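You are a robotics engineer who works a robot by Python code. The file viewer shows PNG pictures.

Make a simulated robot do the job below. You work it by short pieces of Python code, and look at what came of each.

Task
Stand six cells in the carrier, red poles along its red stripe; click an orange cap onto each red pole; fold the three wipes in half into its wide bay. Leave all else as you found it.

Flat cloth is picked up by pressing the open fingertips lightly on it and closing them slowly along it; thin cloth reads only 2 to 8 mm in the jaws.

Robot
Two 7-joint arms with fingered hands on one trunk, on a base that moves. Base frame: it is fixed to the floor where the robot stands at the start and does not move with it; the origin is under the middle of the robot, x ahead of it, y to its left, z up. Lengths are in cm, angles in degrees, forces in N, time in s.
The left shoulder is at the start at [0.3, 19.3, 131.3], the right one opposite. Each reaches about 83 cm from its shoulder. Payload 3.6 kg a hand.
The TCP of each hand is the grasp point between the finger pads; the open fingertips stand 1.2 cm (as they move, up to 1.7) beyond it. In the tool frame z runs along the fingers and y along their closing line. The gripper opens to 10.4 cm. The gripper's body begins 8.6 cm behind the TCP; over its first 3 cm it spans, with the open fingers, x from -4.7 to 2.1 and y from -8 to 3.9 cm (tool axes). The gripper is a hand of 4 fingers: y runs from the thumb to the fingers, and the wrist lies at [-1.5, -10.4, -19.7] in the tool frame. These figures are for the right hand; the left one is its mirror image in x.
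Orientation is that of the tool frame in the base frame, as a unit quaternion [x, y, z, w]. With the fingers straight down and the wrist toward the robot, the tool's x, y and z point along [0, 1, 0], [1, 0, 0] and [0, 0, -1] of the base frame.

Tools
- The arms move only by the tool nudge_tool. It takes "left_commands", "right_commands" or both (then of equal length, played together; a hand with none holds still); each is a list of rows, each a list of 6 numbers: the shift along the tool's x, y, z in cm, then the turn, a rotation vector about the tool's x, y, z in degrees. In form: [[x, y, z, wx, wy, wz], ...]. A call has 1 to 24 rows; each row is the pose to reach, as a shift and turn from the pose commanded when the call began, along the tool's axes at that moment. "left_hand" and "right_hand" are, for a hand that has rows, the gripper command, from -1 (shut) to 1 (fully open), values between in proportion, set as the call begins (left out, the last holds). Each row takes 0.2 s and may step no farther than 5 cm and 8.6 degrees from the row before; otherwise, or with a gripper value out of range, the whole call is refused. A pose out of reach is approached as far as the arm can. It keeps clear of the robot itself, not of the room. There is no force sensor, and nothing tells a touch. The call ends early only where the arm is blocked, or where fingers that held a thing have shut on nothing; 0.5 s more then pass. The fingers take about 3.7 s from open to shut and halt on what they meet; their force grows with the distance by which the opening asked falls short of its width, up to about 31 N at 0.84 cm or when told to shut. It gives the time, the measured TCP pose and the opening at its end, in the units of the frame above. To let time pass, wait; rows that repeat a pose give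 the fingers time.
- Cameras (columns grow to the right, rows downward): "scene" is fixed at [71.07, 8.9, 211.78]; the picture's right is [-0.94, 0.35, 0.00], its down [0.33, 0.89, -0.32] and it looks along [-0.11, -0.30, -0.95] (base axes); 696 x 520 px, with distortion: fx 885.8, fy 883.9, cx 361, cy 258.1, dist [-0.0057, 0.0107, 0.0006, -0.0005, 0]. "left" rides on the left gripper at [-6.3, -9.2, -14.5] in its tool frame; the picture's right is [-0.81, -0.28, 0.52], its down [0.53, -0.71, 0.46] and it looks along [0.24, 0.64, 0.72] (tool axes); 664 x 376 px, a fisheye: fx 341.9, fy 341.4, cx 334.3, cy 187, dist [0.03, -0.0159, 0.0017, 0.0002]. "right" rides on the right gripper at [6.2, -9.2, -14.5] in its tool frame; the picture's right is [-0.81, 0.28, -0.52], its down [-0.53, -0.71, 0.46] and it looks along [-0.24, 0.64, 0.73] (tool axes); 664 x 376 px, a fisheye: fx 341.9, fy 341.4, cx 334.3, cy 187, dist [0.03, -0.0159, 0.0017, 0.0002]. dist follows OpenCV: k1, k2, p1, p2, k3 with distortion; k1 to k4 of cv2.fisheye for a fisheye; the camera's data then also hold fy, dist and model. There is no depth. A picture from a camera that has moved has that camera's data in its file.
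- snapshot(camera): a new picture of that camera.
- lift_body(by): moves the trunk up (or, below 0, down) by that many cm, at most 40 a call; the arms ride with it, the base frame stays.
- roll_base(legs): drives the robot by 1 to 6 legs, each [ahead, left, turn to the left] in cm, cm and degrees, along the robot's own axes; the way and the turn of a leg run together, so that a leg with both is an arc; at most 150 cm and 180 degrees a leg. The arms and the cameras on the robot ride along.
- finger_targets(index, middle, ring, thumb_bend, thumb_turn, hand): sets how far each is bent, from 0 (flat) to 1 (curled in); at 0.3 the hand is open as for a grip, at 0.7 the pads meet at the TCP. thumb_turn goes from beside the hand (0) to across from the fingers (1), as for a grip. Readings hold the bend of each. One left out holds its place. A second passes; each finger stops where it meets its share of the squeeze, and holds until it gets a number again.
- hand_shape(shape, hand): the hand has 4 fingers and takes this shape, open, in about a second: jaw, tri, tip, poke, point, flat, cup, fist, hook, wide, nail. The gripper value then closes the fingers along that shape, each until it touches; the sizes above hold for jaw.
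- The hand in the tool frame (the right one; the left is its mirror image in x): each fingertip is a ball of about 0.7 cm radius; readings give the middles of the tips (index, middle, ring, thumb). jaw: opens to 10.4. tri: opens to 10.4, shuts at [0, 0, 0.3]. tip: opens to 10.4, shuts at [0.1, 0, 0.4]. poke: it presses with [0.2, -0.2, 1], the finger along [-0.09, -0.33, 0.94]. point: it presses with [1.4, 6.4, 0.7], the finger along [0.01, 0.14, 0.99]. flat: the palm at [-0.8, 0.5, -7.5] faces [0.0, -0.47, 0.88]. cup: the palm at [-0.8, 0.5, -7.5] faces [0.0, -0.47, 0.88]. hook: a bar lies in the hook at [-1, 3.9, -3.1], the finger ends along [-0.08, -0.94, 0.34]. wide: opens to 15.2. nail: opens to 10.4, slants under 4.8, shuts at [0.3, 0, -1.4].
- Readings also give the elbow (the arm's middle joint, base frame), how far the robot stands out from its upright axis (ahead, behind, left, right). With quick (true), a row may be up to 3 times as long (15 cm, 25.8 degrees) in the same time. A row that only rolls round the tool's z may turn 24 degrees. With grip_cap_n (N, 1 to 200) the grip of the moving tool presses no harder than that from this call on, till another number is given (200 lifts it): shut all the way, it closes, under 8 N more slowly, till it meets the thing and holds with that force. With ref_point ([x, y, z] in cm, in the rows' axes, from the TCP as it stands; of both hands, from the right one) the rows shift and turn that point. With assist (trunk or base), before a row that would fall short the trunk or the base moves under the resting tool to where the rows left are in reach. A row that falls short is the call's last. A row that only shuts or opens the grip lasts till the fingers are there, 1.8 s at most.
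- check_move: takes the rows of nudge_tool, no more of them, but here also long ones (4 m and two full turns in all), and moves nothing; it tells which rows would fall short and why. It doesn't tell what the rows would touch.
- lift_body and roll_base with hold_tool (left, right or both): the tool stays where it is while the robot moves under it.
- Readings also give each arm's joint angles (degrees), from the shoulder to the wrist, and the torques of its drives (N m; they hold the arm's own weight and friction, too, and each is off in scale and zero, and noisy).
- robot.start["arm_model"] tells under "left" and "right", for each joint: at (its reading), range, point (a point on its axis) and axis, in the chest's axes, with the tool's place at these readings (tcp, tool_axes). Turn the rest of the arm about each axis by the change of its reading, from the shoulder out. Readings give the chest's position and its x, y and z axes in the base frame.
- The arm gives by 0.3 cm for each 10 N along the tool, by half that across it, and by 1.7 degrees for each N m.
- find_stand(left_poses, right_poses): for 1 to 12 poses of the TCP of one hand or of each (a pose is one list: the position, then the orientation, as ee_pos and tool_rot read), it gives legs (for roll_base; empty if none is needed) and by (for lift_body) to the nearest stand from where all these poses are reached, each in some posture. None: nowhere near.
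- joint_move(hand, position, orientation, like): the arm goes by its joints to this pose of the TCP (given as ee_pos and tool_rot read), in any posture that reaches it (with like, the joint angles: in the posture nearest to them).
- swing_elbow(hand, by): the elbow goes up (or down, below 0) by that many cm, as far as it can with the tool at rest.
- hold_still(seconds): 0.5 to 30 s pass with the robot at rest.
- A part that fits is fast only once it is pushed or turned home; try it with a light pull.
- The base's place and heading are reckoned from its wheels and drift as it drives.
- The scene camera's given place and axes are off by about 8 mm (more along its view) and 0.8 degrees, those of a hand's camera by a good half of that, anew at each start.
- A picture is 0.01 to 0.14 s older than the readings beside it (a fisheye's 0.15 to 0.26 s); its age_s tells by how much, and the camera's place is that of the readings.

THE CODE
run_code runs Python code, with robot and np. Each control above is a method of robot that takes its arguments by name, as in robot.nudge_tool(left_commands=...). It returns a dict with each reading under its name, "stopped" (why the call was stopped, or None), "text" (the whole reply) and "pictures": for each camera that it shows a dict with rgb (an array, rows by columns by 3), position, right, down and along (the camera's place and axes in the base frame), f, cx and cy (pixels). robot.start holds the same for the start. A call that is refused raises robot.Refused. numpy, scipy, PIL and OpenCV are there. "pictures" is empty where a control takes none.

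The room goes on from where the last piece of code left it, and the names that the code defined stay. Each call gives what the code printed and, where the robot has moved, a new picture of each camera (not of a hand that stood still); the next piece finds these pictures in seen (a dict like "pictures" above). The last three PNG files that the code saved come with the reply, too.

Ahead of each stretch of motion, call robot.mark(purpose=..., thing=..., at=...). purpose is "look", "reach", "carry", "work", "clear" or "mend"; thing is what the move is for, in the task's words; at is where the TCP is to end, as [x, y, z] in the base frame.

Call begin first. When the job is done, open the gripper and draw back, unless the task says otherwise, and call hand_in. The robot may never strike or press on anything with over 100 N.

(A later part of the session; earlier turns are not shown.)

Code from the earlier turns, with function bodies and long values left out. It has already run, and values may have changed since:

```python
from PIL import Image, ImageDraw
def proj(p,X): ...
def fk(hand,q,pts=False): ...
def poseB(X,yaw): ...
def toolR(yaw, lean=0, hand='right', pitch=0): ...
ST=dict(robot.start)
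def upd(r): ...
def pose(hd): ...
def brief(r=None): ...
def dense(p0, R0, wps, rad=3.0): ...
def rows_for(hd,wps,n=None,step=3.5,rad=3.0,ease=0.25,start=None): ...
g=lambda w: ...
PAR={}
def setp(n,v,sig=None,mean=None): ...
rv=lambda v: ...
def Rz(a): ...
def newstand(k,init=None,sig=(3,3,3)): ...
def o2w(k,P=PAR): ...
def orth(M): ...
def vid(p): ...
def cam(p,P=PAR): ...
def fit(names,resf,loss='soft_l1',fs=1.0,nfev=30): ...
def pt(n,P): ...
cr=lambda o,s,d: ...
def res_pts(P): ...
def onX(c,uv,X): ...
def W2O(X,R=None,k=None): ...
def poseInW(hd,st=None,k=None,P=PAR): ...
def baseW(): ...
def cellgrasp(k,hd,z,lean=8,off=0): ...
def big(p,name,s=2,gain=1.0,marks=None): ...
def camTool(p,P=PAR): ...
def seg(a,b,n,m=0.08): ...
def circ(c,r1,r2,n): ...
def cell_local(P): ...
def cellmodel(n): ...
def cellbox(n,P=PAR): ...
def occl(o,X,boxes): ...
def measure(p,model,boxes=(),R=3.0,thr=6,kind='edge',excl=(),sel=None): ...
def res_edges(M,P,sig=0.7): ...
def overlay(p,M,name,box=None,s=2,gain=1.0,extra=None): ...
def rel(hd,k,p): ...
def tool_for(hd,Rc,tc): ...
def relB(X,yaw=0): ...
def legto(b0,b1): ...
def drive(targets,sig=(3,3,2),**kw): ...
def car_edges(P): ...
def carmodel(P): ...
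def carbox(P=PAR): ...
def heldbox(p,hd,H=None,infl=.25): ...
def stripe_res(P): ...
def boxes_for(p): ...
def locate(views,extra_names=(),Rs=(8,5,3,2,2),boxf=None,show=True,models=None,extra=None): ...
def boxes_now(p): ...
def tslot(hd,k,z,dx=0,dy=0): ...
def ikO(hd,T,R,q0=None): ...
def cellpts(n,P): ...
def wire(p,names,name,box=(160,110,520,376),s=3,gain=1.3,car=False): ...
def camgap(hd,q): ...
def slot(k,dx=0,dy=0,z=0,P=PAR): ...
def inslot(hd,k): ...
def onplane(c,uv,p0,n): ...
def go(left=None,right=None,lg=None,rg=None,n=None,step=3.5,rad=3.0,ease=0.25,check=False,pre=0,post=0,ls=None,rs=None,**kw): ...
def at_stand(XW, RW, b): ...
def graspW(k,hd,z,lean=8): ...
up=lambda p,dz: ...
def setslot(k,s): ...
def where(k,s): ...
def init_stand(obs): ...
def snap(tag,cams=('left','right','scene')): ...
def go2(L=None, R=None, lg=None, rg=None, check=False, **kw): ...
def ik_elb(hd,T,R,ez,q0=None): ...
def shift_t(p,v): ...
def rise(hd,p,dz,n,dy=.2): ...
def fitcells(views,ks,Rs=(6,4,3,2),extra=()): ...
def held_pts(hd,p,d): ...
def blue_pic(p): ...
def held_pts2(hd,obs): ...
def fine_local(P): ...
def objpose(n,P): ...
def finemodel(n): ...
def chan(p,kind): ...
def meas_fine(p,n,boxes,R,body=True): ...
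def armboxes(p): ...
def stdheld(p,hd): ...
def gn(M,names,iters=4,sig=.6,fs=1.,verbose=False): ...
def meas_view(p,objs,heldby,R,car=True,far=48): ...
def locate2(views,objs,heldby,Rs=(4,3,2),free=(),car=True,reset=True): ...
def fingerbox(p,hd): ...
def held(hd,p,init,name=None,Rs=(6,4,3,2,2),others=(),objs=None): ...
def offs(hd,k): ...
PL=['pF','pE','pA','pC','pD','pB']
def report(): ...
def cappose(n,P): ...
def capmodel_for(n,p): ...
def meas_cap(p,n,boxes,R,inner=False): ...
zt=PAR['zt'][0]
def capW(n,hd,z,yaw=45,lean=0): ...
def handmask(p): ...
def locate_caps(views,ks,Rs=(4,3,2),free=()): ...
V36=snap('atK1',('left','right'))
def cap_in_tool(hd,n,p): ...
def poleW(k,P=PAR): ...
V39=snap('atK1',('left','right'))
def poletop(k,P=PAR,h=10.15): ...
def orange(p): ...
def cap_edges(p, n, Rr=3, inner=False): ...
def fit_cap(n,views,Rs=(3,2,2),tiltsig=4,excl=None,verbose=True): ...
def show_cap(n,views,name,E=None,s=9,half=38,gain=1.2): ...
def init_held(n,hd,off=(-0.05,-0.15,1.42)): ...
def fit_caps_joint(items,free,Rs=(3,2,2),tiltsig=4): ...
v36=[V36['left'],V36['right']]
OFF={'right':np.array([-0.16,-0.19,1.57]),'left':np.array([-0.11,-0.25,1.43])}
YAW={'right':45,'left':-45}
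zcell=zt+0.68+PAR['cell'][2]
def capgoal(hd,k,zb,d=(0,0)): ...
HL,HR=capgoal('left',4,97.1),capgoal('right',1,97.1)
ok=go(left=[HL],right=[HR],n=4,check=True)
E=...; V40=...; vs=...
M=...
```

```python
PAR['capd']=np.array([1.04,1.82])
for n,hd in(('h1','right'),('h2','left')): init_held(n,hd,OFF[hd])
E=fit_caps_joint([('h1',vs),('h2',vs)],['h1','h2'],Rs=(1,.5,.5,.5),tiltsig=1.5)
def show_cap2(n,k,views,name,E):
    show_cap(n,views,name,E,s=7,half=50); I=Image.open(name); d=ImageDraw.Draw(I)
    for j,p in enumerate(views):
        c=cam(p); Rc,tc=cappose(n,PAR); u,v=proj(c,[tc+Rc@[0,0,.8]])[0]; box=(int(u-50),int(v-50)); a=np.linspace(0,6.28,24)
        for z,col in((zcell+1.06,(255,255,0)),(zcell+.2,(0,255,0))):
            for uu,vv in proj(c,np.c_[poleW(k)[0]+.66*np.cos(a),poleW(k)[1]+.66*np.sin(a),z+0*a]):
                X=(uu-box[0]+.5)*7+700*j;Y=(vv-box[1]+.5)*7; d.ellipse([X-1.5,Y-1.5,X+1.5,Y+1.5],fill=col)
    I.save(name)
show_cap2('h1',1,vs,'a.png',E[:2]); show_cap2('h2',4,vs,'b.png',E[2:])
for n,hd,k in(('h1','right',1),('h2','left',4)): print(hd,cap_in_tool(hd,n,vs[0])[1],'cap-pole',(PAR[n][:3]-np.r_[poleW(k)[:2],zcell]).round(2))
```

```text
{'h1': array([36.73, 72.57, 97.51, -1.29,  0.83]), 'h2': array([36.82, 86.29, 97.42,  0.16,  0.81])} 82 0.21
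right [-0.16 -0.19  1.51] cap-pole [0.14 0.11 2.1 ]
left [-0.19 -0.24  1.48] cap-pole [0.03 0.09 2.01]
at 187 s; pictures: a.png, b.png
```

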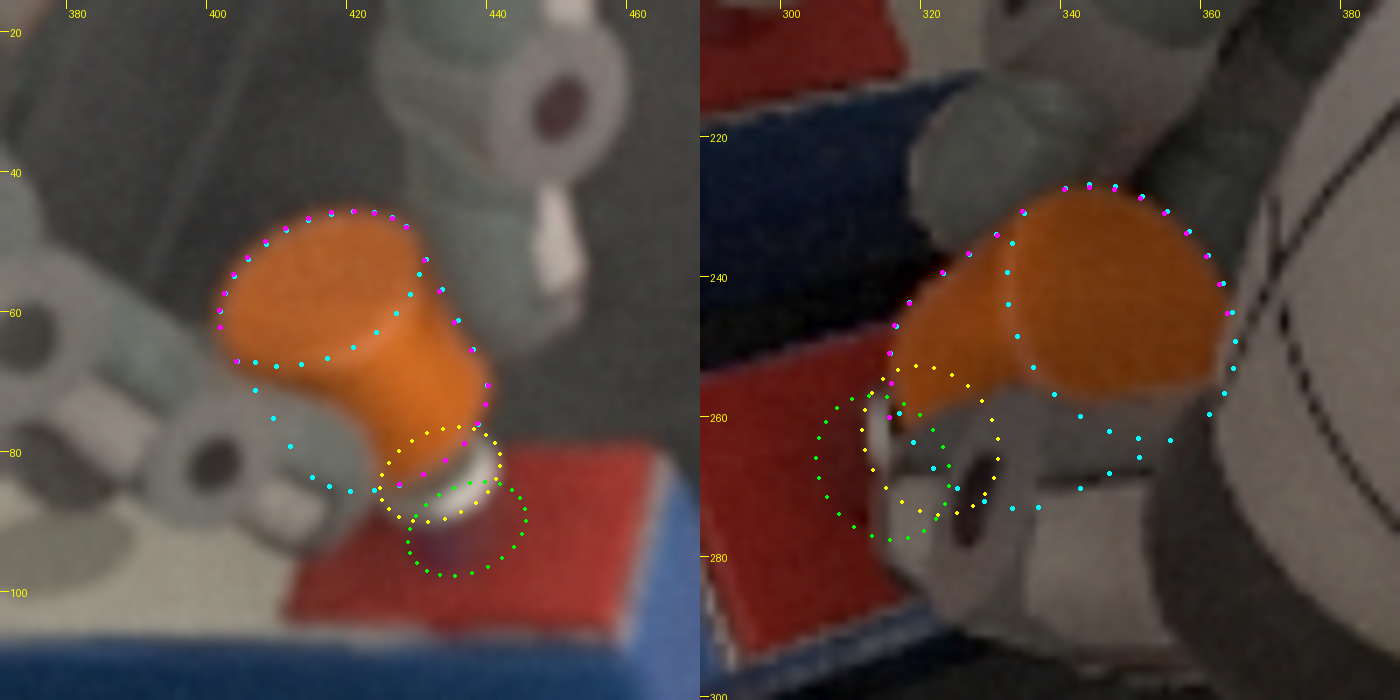

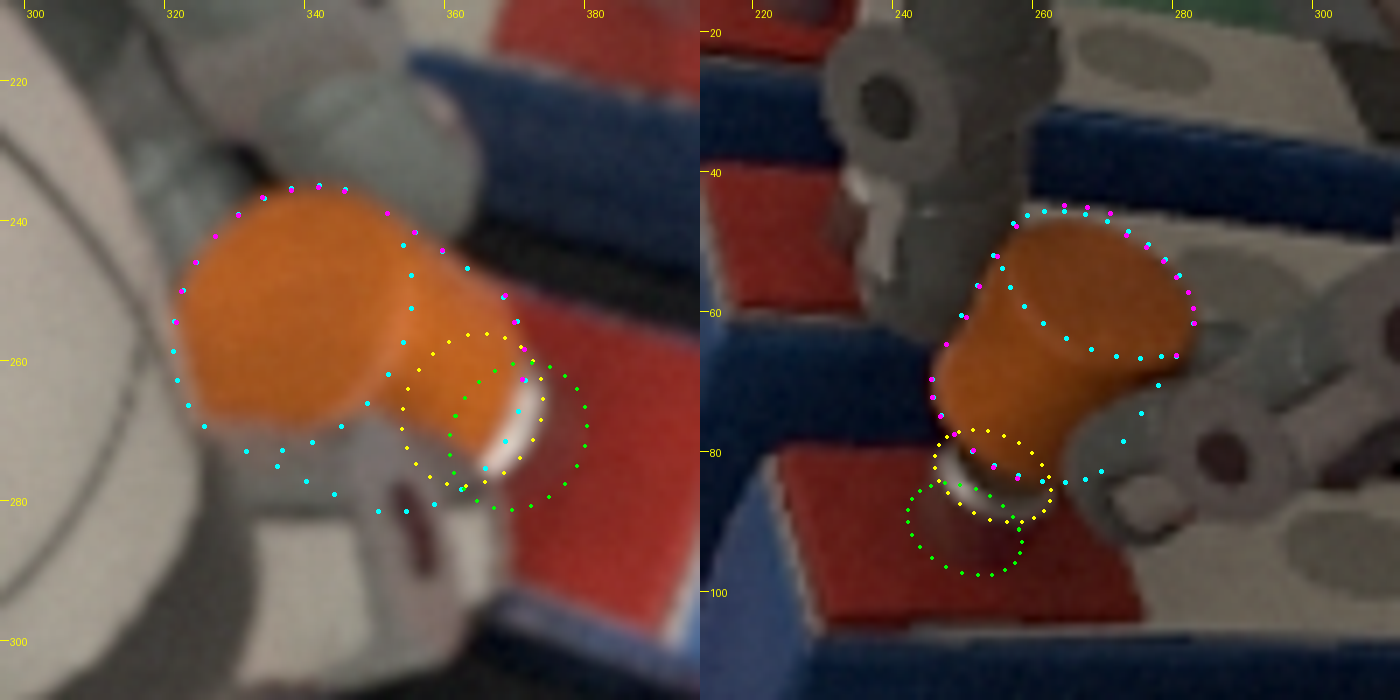

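```python
def Jpos(hd,q):
    q=np.array(q,float); T0=fk(hd,q)[0]; return np.array([(fk(hd,q+np.eye(7)[j]*.01)[0]-T0)/np.radians(.01)/100 for j in range(7)]).T
def force(hd,s0,s1):
    J=Jpos(hd,s1[hd+'_joint angles']); dt=np.array(s1[hd+'_joint torques'])-np.array(s0[hd+'_joint torques'])
    F=np.linalg.lstsq(J.T,dt,rcond=None)[0]; return F.round(1),dt.round(2)   # force that the arm puts out, chest axes
def wrows(hd,ds):
    # shifts given in the table frame -> rows along the tool's axes
    R=poseInW(hd)[1]; return [[float(x) for x in R.T@np.array(d,float)]+[0.,0.,0.] for d in ds]
S0=dict(ST)
zs=[.45,.85,1.25,1.65,2.0,2.3,2.3]
Rr=wrows('right',[(-.14,-.11,-z) for z in zs]); Lr=wrows('left',[(-.03,-.09,-z+.05) for z in zs])
robot.mark(purpose='work',thing='orange caps onto the red poles',at=[float(x) for x in pose('right')[0]-[0,0,1.9]])
go2(Lr,Rr); brief()
for hd in('left','right'): print(hd,'moved',(poseInW(hd)[0]-poseInW(hd,S0)[0]).round(2),force(hd,S0,ST),ST[hd+'_fingertips'])
V41=snap('pressK1',('left','right')); vs=[V41['left'],V41['right']]
for _ in range(2): M=locate2(vs,PL,[],Rs=(2,2),free=(),car=False)
for n,hd in(('h1','right'),('h2','left')): init_held(n,hd,OFF[hd])
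show_cap2('h1',1,vs,'a.png',None); show_cap2('h2',4,vs,'b.png',None)
```

```text
t 188.8 stopped None base [130.13, 4.8, -101.8] out [58.0, 26.0, 40.0, 40.0] chest [130.83, 6.55, 131.64] trunk [-53.7, -0.1]
  left [125.62, -48.46, 97.12] [0.883, -0.469, -0.001, 0.007] w 1.08 q [57.4, 28.3, -55.6, 83.2, 56.0, -59.6, -2.6] elb [157.0, -24.8, 114.7]
  right [112.65, -45.41, 97.17] [0.957, 0.291, -0.001, 0.006] w 1.24 q [53.5, 28.1, -48.9, 84.1, 55.3, -63.0, -7.6] elb [94.6, -10.9, 113.4]
left moved [-0.03 -0.11 -1.78] (array([ 2.8, -2.5, -9.3]), array([-4.1 , -0.83, -3.17, -1.98,  0.  , -0.96, -0.1 ])) [[-0.85, 1.08, 0.42], [0.79, 0.98, 0.36], [2.47, -0.44, -6.63], [0.05, -1.75, 0.27]]
right moved [-0.17  0.02 -1.85] (array([  3.3,   2.3, -10.3]), array([-4.13, -0.62, -3.83, -2.65, -0.04, -1.15, -0.02])) [[0.83, 1.11, 0.4], [-0.92, 1.22, 0.42], [-2.52, -0.55, -6.57], [-0.07, -1.54, 0.31]]
n 215 median px 0.249
n 225 median px 0.246
stand [1.24 1.33 1.57] base [-16.08  80.33  -0.78]
n 225 median px 0.247
n 225 median px 0.247
stand [1.24 1.33 1.57] base [-16.07  80.33  -0.78]
at 189 s; pictures: scene, right, left, a.png, b.png
```

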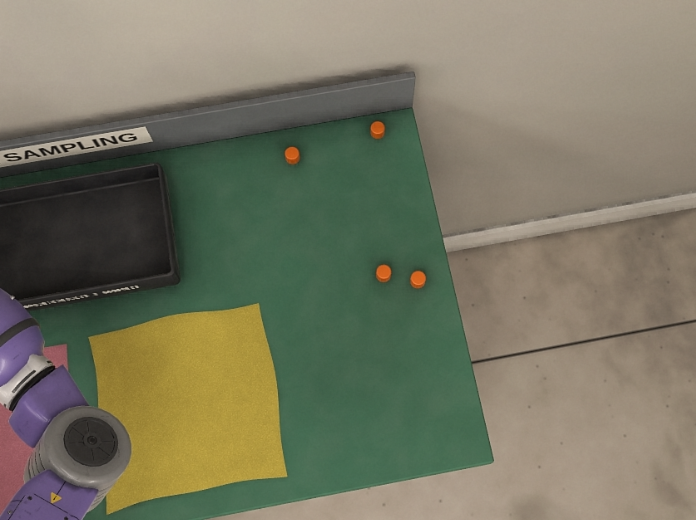

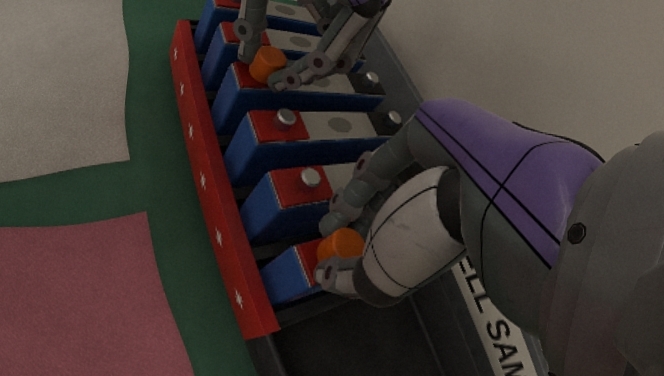

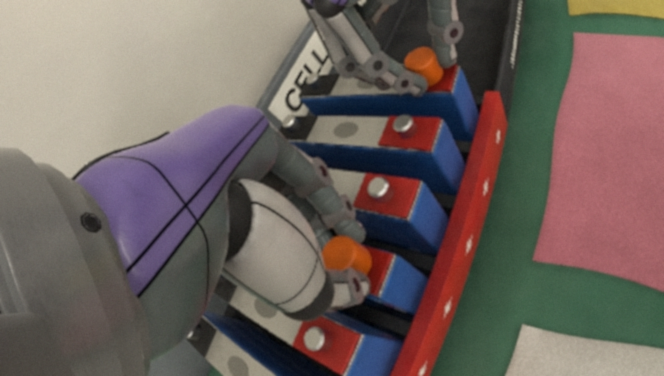

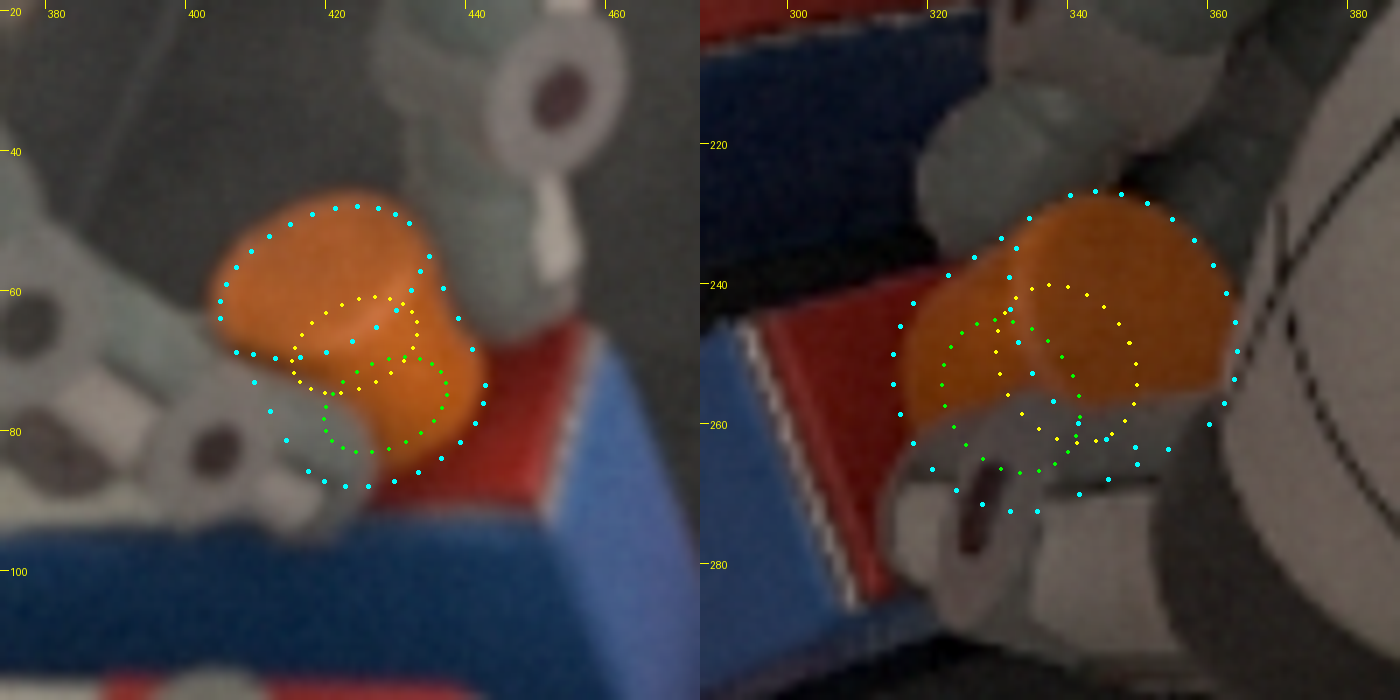

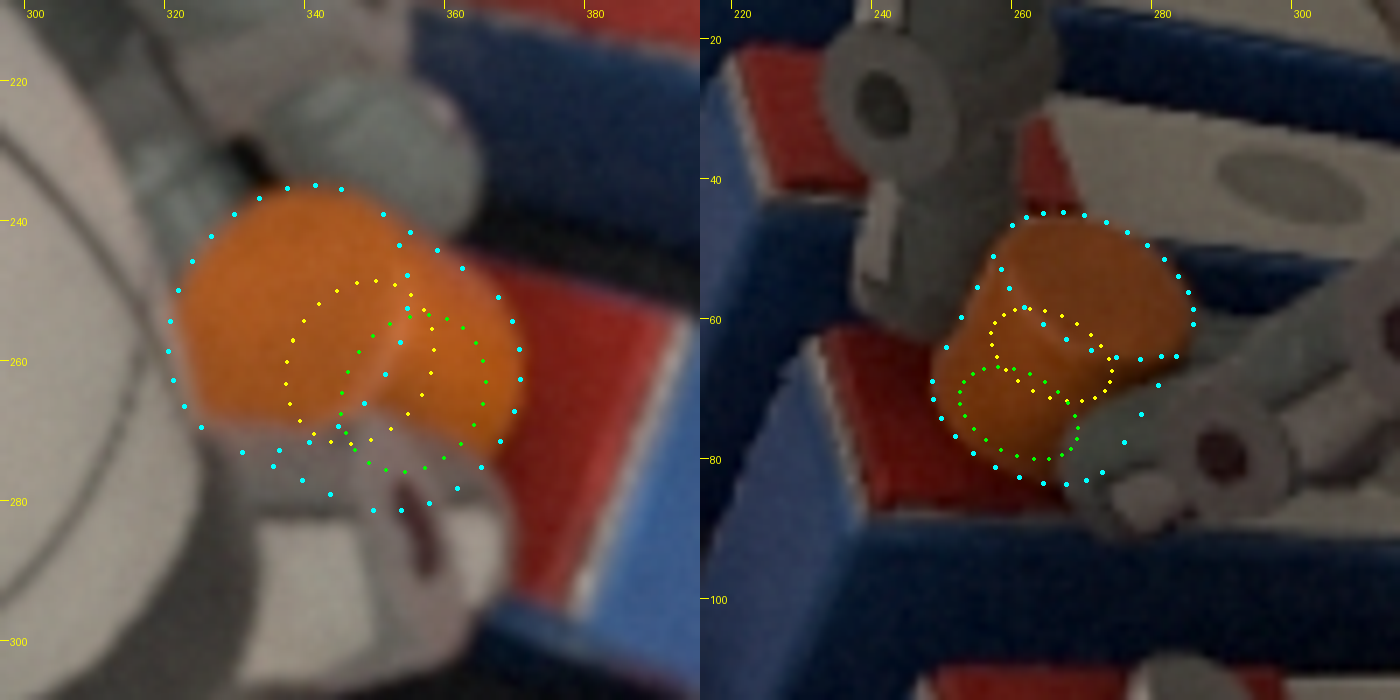

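```python
PAR['h1'][2]+=.15
E=fit_caps_joint([('h1',vs),('h2',vs)],['h1','h2'],Rs=(1.5,1,.5,.5),tiltsig=1.5)
show_cap2('h1',1,vs,'a.png',E[:2]); show_cap2('h2',4,vs,'b.png',E[2:])
for n,hd,k in(('h1','right',1),('h2','left',4)): print(hd,cap_in_tool(hd,n,vs[0])[1],'cap-pole',(PAR[n][:3]-np.r_[poleW(k)[:2],zcell]).round(2))
```

```text
{'h1': array([36.56, 72.49, 95.72,  0.12,  0.15]), 'h2': array([36.8 , 86.15, 95.73, -1.  , -0.08])} 84 0.18
right [-0.19 -0.21  1.45] cap-pole [-0.03  0.03  0.31]
left [-0.15 -0.26  1.39] cap-pole [ 0.01 -0.04  0.31]
at 189 s; pictures: a.png, b.png
```

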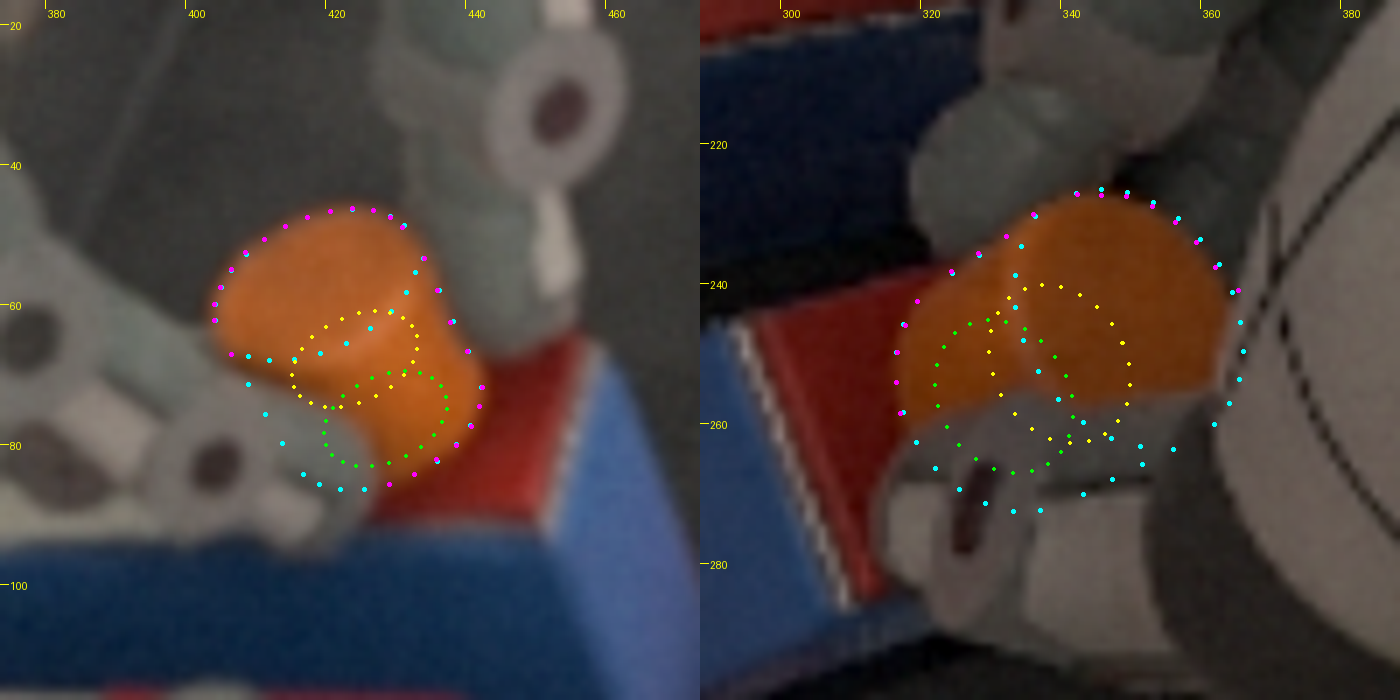

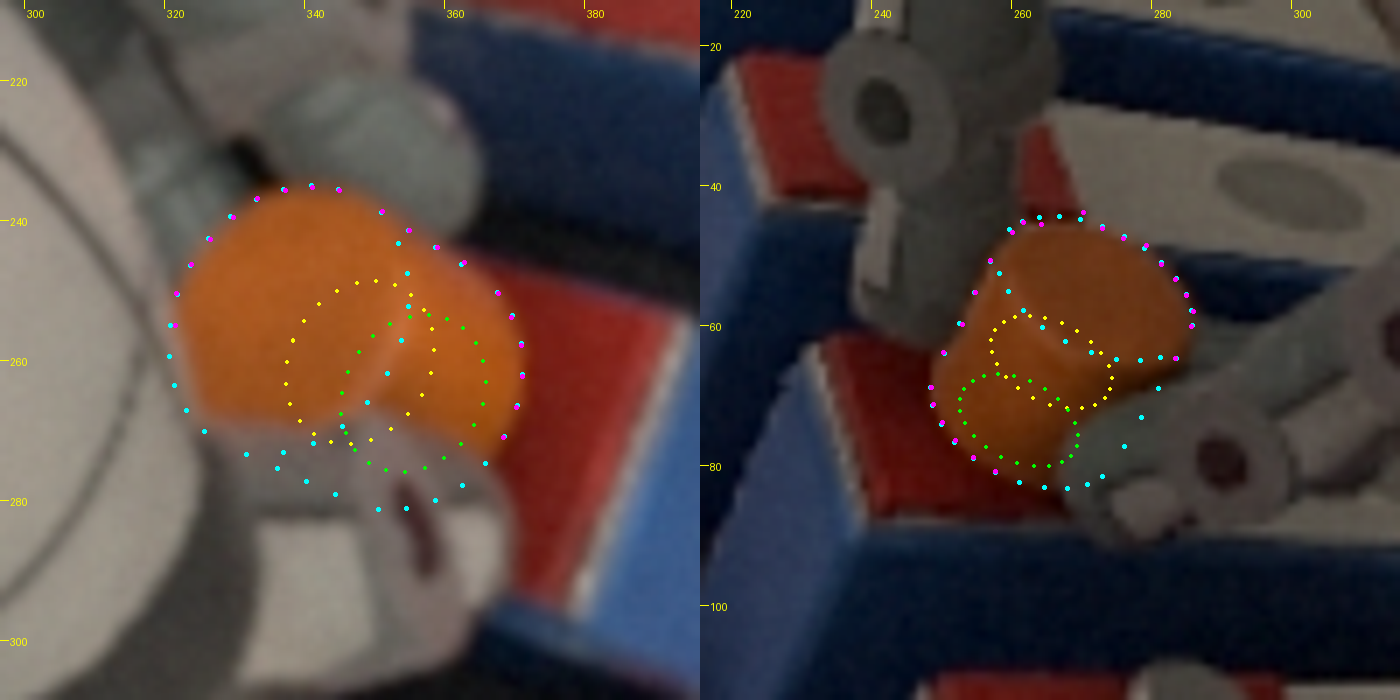

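```python
S1=dict(ST)
zs=[0,.25,.5,.5]
go2(wrows('left',[(0,0,-z) for z in zs]),wrows('right',[(0,0,-z) for z in zs]),lg=-1,rg=-1,grip_cap_n=20); brief()
for hd in('left','right'): print(hd,'moved',(poseInW(hd)[0]-poseInW(hd,S1)[0]).round(2),force(hd,S0,ST),ST[hd+'_fingertips'])
V42=snap('pressK1b',('left','right')); vs=[V42['left'],V42['right']]
for _ in range(2): M=locate2(vs,PL,[],Rs=(2,),free=(),car=False)
E=fit_caps_joint([('h1',vs),('h2',vs)],['h1','h2'],Rs=(2,1,.5,.5),tiltsig=1.5)
show_cap2('h1',1,vs,'a.png',E[:2]); show_cap2('h2',4,vs,'b.png',E[2:])
for n,hd,k in(('h1','right',1),('h2','left',4)): print(hd,cap_in_tool(hd,n,vs[0])[1],'cap-pole',(PAR[n][:3]-np.r_[poleW(k)[:2],zcell]).round(2))
```

```text
t 190.0 stopped None base [130.13, 4.8, -101.8] out [58.0, 26.0, 40.0, 40.0] chest [130.87, 6.67, 131.63] trunk [-53.7, -0.1]
  left [125.64, -48.37, 97.05] [0.883, -0.469, 0.0, 0.005] w 1.08 q [57.5, 28.1, -55.6, 82.8, 56.2, -59.7, -2.8] elb [156.9, -24.8, 114.7]
  right [112.67, -45.35, 97.1] [0.957, 0.291, -0.001, 0.007] w 1.28 q [53.5, 28.0, -48.9, 83.9, 55.4, -62.8, -7.8] elb [94.6, -10.9, 113.4]
left moved [-0.09  0.   -0.07] (array([  5.7,  -2.8, -17.2]), array([-7.71,  0.11, -5.83, -3.71, -0.47, -1.05, -0.14])) [[-0.79, 0.99, 0.38], [1.14, 0.83, 0.38], [2.55, -0.32, -6.51], [0.03, -1.58, 0.34]]
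right moved [-0.06  0.01 -0.07] (array([  4.6,   1.7, -18.9]), array([-8.08,  0.68, -7.31, -5.04, -0.36, -2.02, -0.03])) [[0.81, 1.05, 0.32], [-0.78, 1.28, 0.42], [-2.52, -0.55, -6.57], [0.0, -1.51, 0.16]]
n 216 median px 0.256
stand [1.17 1.36 1.63] base [-16.1   80.26  -0.72]
n 218 median px 0.266
stand [1.17 1.36 1.63] base [-16.1   80.26  -0.72]
{'h1': array([36.54, 72.49, 95.67,  0.29, -0.28]), 'h2': array([36.75, 86.13, 95.72, -0.66,  0.55])} 83 0.14
right [-0.24 -0.16  1.43] cap-pole [-0.04  0.03  0.26]
left [-0.09 -0.2   1.32] cap-pole [-0.03 -0.06  0.31]
at 190 s; pictures: scene, a.png, b.png
```

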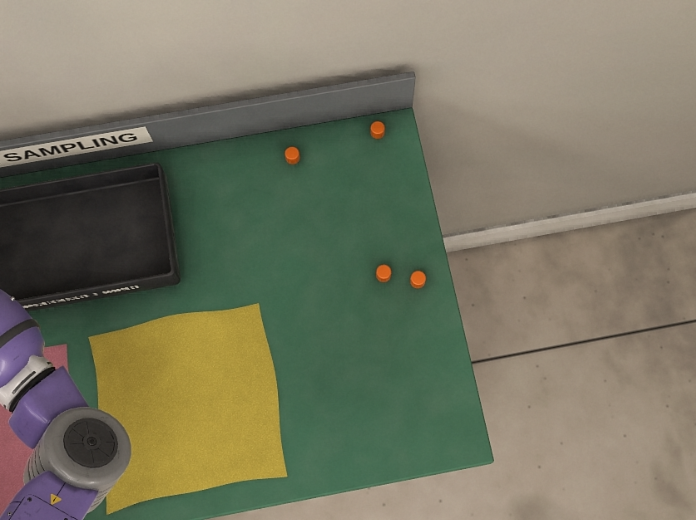

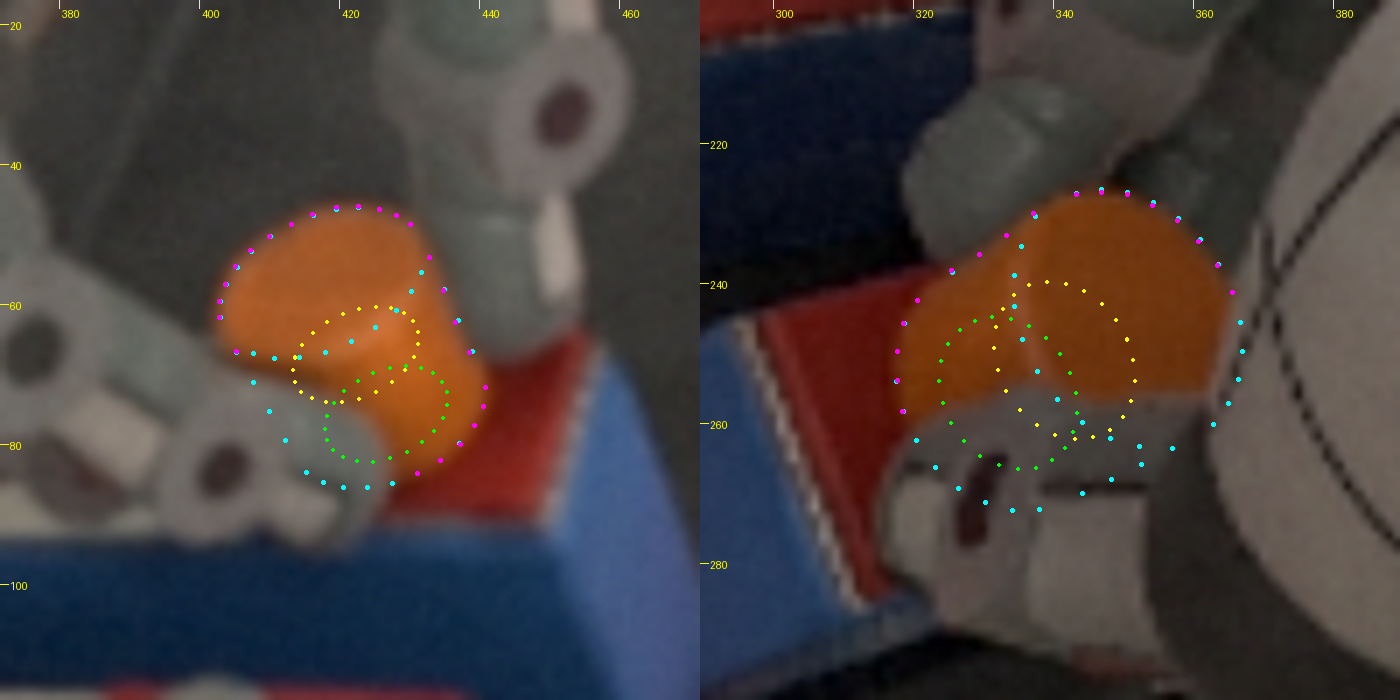

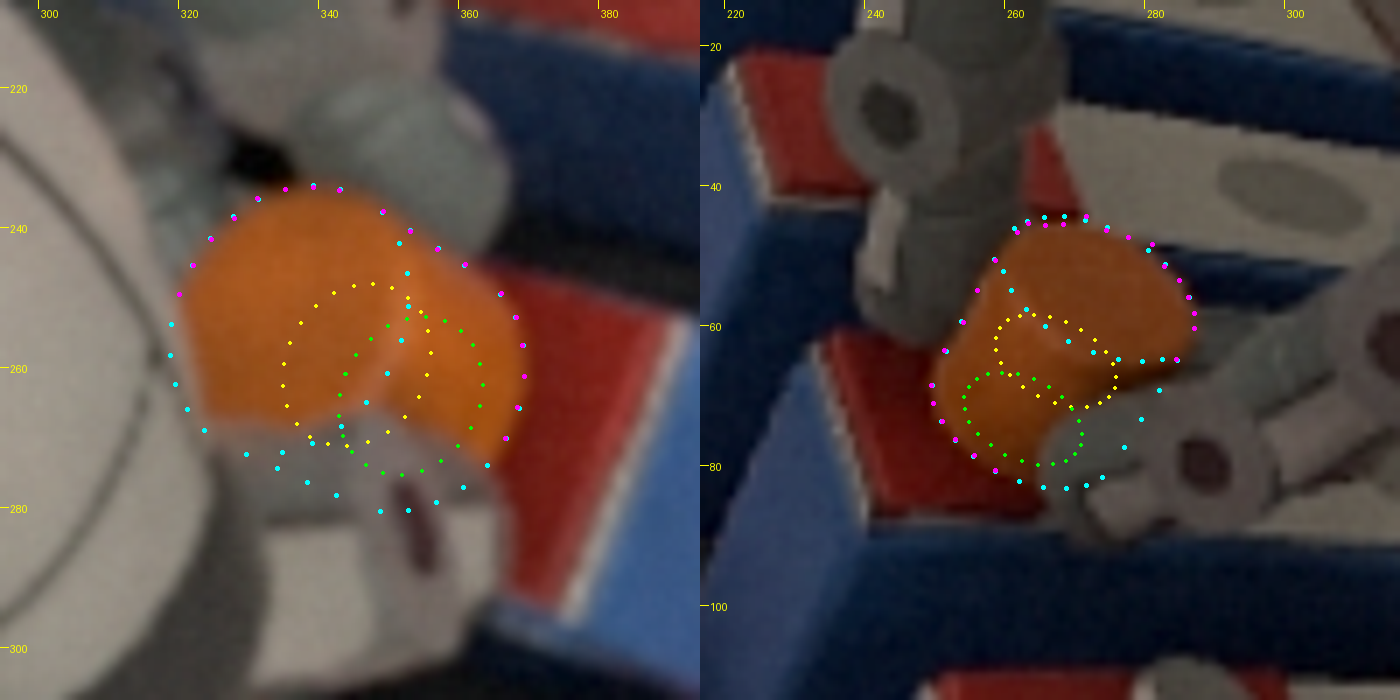

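```python
S2=dict(ST)
zs=[.4,.75,1.0,1.3,1.6]
robot.mark(purpose='work',thing='orange caps, light pull',at=[float(x) for x in pose('right')[0]+[0,0,.5]])
go2(wrows('left',[(0,0,z) for z in zs]),wrows('right',[(0,0,z) for z in zs]),lg=-1,rg=-1,grip_cap_n=2); brief()
def look_caps(tag,pairs,S_):
    for hd in('left','right'): print(hd,'moved',(poseInW(hd)[0]-poseInW(hd,S_)[0]).round(2),force(hd,S0,ST)[0],ST[hd+'_fingertips'])
    V=snap(tag,('left','right')); vs=[V['left'],V['right']]
    for _ in range(2): M=locate2(vs,PL,[],Rs=(2,),free=(),car=False)
    E=fit_caps_joint([(n,vs) for n,hd,k in pairs],[n for n,hd,k in pairs],Rs=(3,2,1,.5,.5),tiltsig=1.5)
    for j,(n,hd,k) in enumerate(pairs):
        show_cap2(n,k,vs,'ab'[j]+'.png',E[2*j:2*j+2]); print(hd,cap_in_tool(hd,n,vs[0])[1],'cap-pole',(PAR[n][:3]-np.r_[poleW(k)[:2],zcell]).round(2))
    return V
V43=look_caps('pullK1',[('h1','right',1),('h2','left',4)],S2)
```

```text
t 192.2 stopped None base [130.13, 4.8, -101.8] out [58.0, 26.0, 40.0, 40.0] chest [130.79, 6.36, 131.62] trunk [-53.7, -0.1]
  left [125.67, -48.53, 97.69] [0.883, -0.469, 0.0, 0.005] w 0.92 q [57.9, 28.6, -55.3, 84.0, 56.2, -60.6, -2.2] elb [157.1, -24.9, 114.9]
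  right [112.6, -45.39, 97.76] [0.957, 0.29, -0.001, 0.004] w 1.36 q [54.0, 28.4, -48.6, 85.2, 55.4, -64.1, -6.9] elb [94.4, -11.0, 113.6]
left moved [0.15 0.06 0.64] [ 2.  -0.9 -1.3] [[-0.91, 1.19, 0.55], [0.95, 1.06, 0.49], [2.48, -0.63, -5.97], [-0.09, -1.86, 0.49]]
right moved [ 0.05 -0.06  0.66] [ 0.7  0.9 -1.9] [[0.99, 1.24, 0.42], [-0.78, 1.28, 0.42], [-2.5, -0.66, -6.03], [0.1, -1.81, 0.3]]
n 231 median px 0.291
stand [1.19 1.32 1.64] base [-16.06  80.28  -0.71]
n 251 median px 0.294
stand [1.21 1.32 1.62] base [-16.06  80.3   -0.73]
{'h1': array([36.49, 72.5 , 96.32,  0.07, -1.42]), 'h2': array([36.85, 86.16, 96.18,  0.01, -0.7 ])} 89 0.21
right [-0.12 -0.23  1.44] cap-pole [-0.09  0.04  0.91]
left [-0.21 -0.21  1.51] cap-pole [ 0.07 -0.04  0.76]
at 192 s; pictures: scene, right, left, a.png, b.png
```

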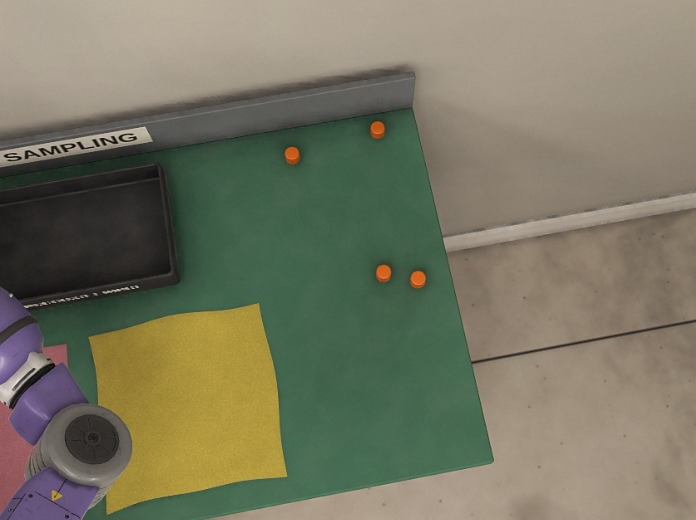

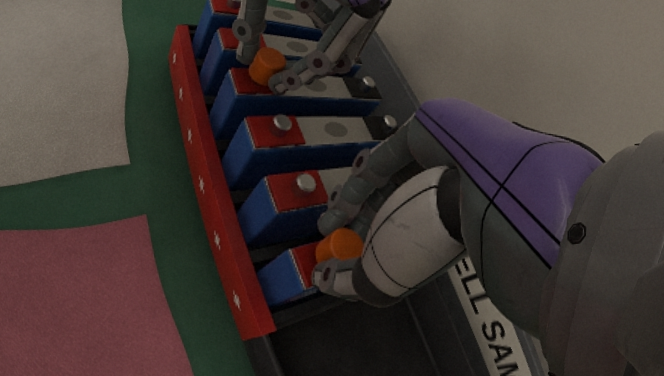

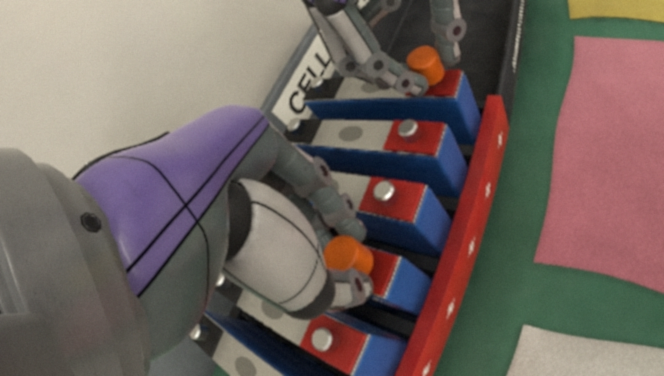

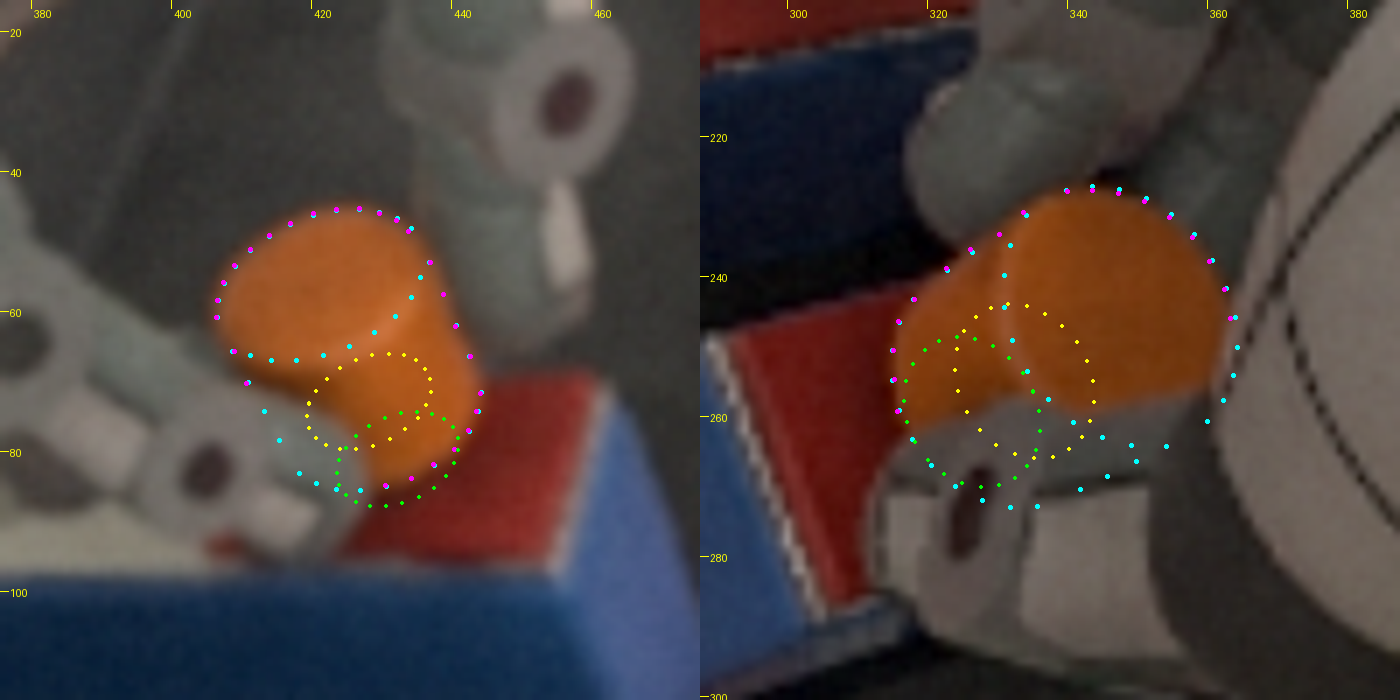

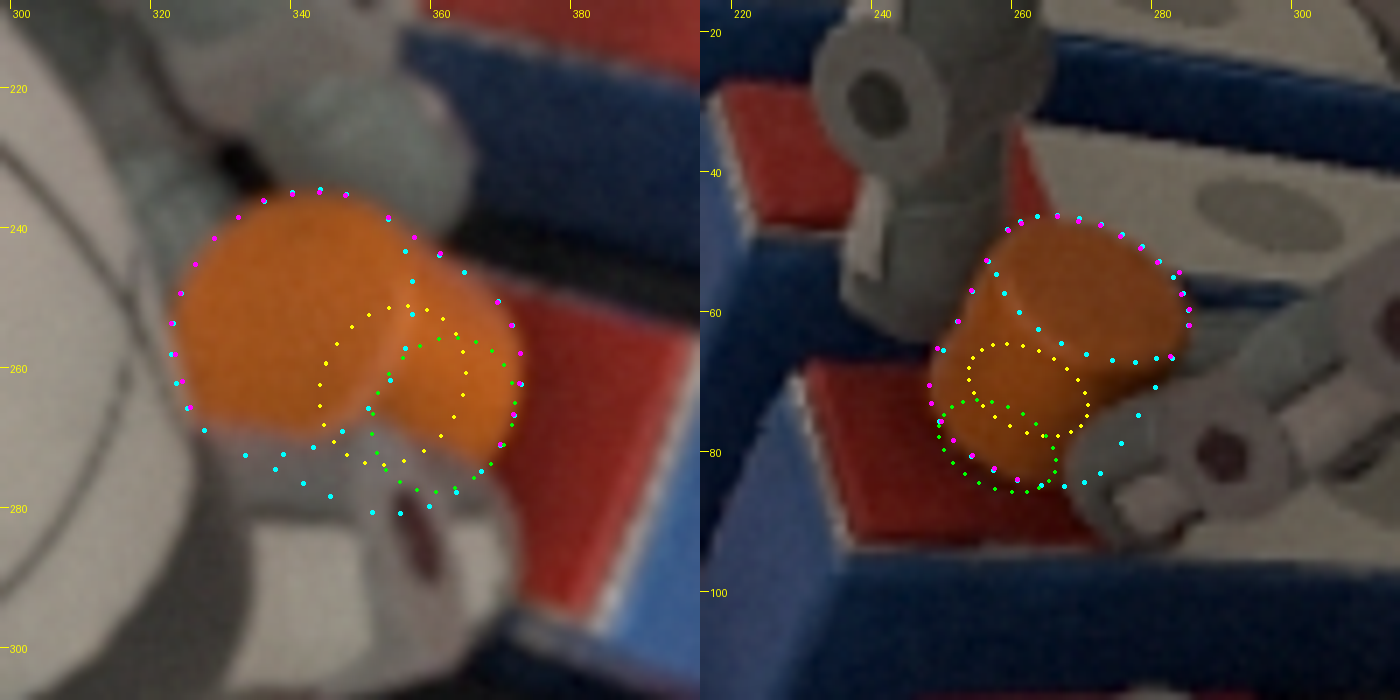

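```python
S3=dict(ST)
robot.mark(purpose='work',thing='orange caps, lift clear and press home again',at=[float(x) for x in pose('right')[0]-[0,0,.7]])
zs=[0,.5,1.0,1.0,.6,.1,-.4,-.9]
go2(wrows('left',[(0,0,z) for z in zs]),wrows('right',[(0,0,z) for z in zs]),lg=-1,rg=-1,grip_cap_n=12)
for hd in('left','right'): print(hd,'moved',(poseInW(hd)[0]-poseInW(hd,S2)[0]).round(2),force(hd,S0,ST)[0],ST[hd+'_width'])
if not ST['stopped'] and all(poseInW(hd)[0][2]<97.4 for hd in('left','right')):
    zs=[.2,.55,.9,1.2,1.4,1.4]
    go2(wrows('left',[(0,0,-z) for z in zs]),wrows('right',[(0,0,-z) for z in zs]),lg=-1,rg=-1,grip_cap_n=22)
brief()
for n in('h1','h2'): PAR[n][2]=zcell+.25
V44=look_caps('pressK1c',[('h1','right',1),('h2','left',4)],S2)
```

```text
left moved [0.09 0.01 0.03] [ 2.7 -1.3 -9.1] 1.16
right moved [ 0.02 -0.02  0.06] [ 2.4  2.2 -8.9] 1.36
STOPPED stopped in row 6 (left hand): the arm was blocked; the commanded pose is now the measured one
t 195.8 stopped stopped in row 6 (left hand): the arm was blocked; the commanded pose is now the measured one base [130.13, 4.8, -101.8] out [59.0, 26.0, 40.0, 40.0] chest [130.81, 6.43, 131.53] trunk [-53.8, -0.2]
  left [125.62, -48.68, 97.06] [0.883, -0.469, 0.001, 0.002] w 0.92 q [57.9, 27.9, -55.1, 82.6, 56.2, -60.4, -3.1] elb [156.7, -25.0, 114.6]
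  right [112.72, -45.49, 97.11] [0.957, 0.292, -0.001, 0.002] w 1.12 q [54.0, 27.7, -48.6, 84.0, 55.2, -63.8, -7.7] elb [94.7, -11.2, 113.3]
left moved [0.31 0.04 0.01] [ 5.4 -1.6 -4.7] [[-0.97, 0.95, 0.33], [0.68, 0.9, 0.34], [2.51, -0.36, -6.5], [-0.11, -1.71, 0.31]]
right moved [0.13 0.08 0.01] [ 0.7  0.3 -3.3] [[0.92, 0.89, 0.34], [-1.09, 1.09, 0.4], [-2.57, -0.41, -6.53], [0.29, -1.35, 0.22]]
n 207 median px 0.251
stand [1.23 1.45 1.6 ] base [-16.19  80.3   -0.75]
n 221 median px 0.223
stand [1.21 1.46 1.62] base [-16.2   80.28  -0.73]
{'h1': array([36.59, 72.5 , 95.71, -0.47,  1.  ]), 'h2': array([36.8 , 86.07, 95.76, -0.15,  0.67])} 80 0.24
right [-0.32 -0.19  1.4 ] cap-pole [0.01 0.04 0.29]
left [-0.29 -0.22  1.3 ] cap-pole [ 0.02 -0.12  0.35]
at 196 s; pictures: scene, right, left, a.png, b.png
```

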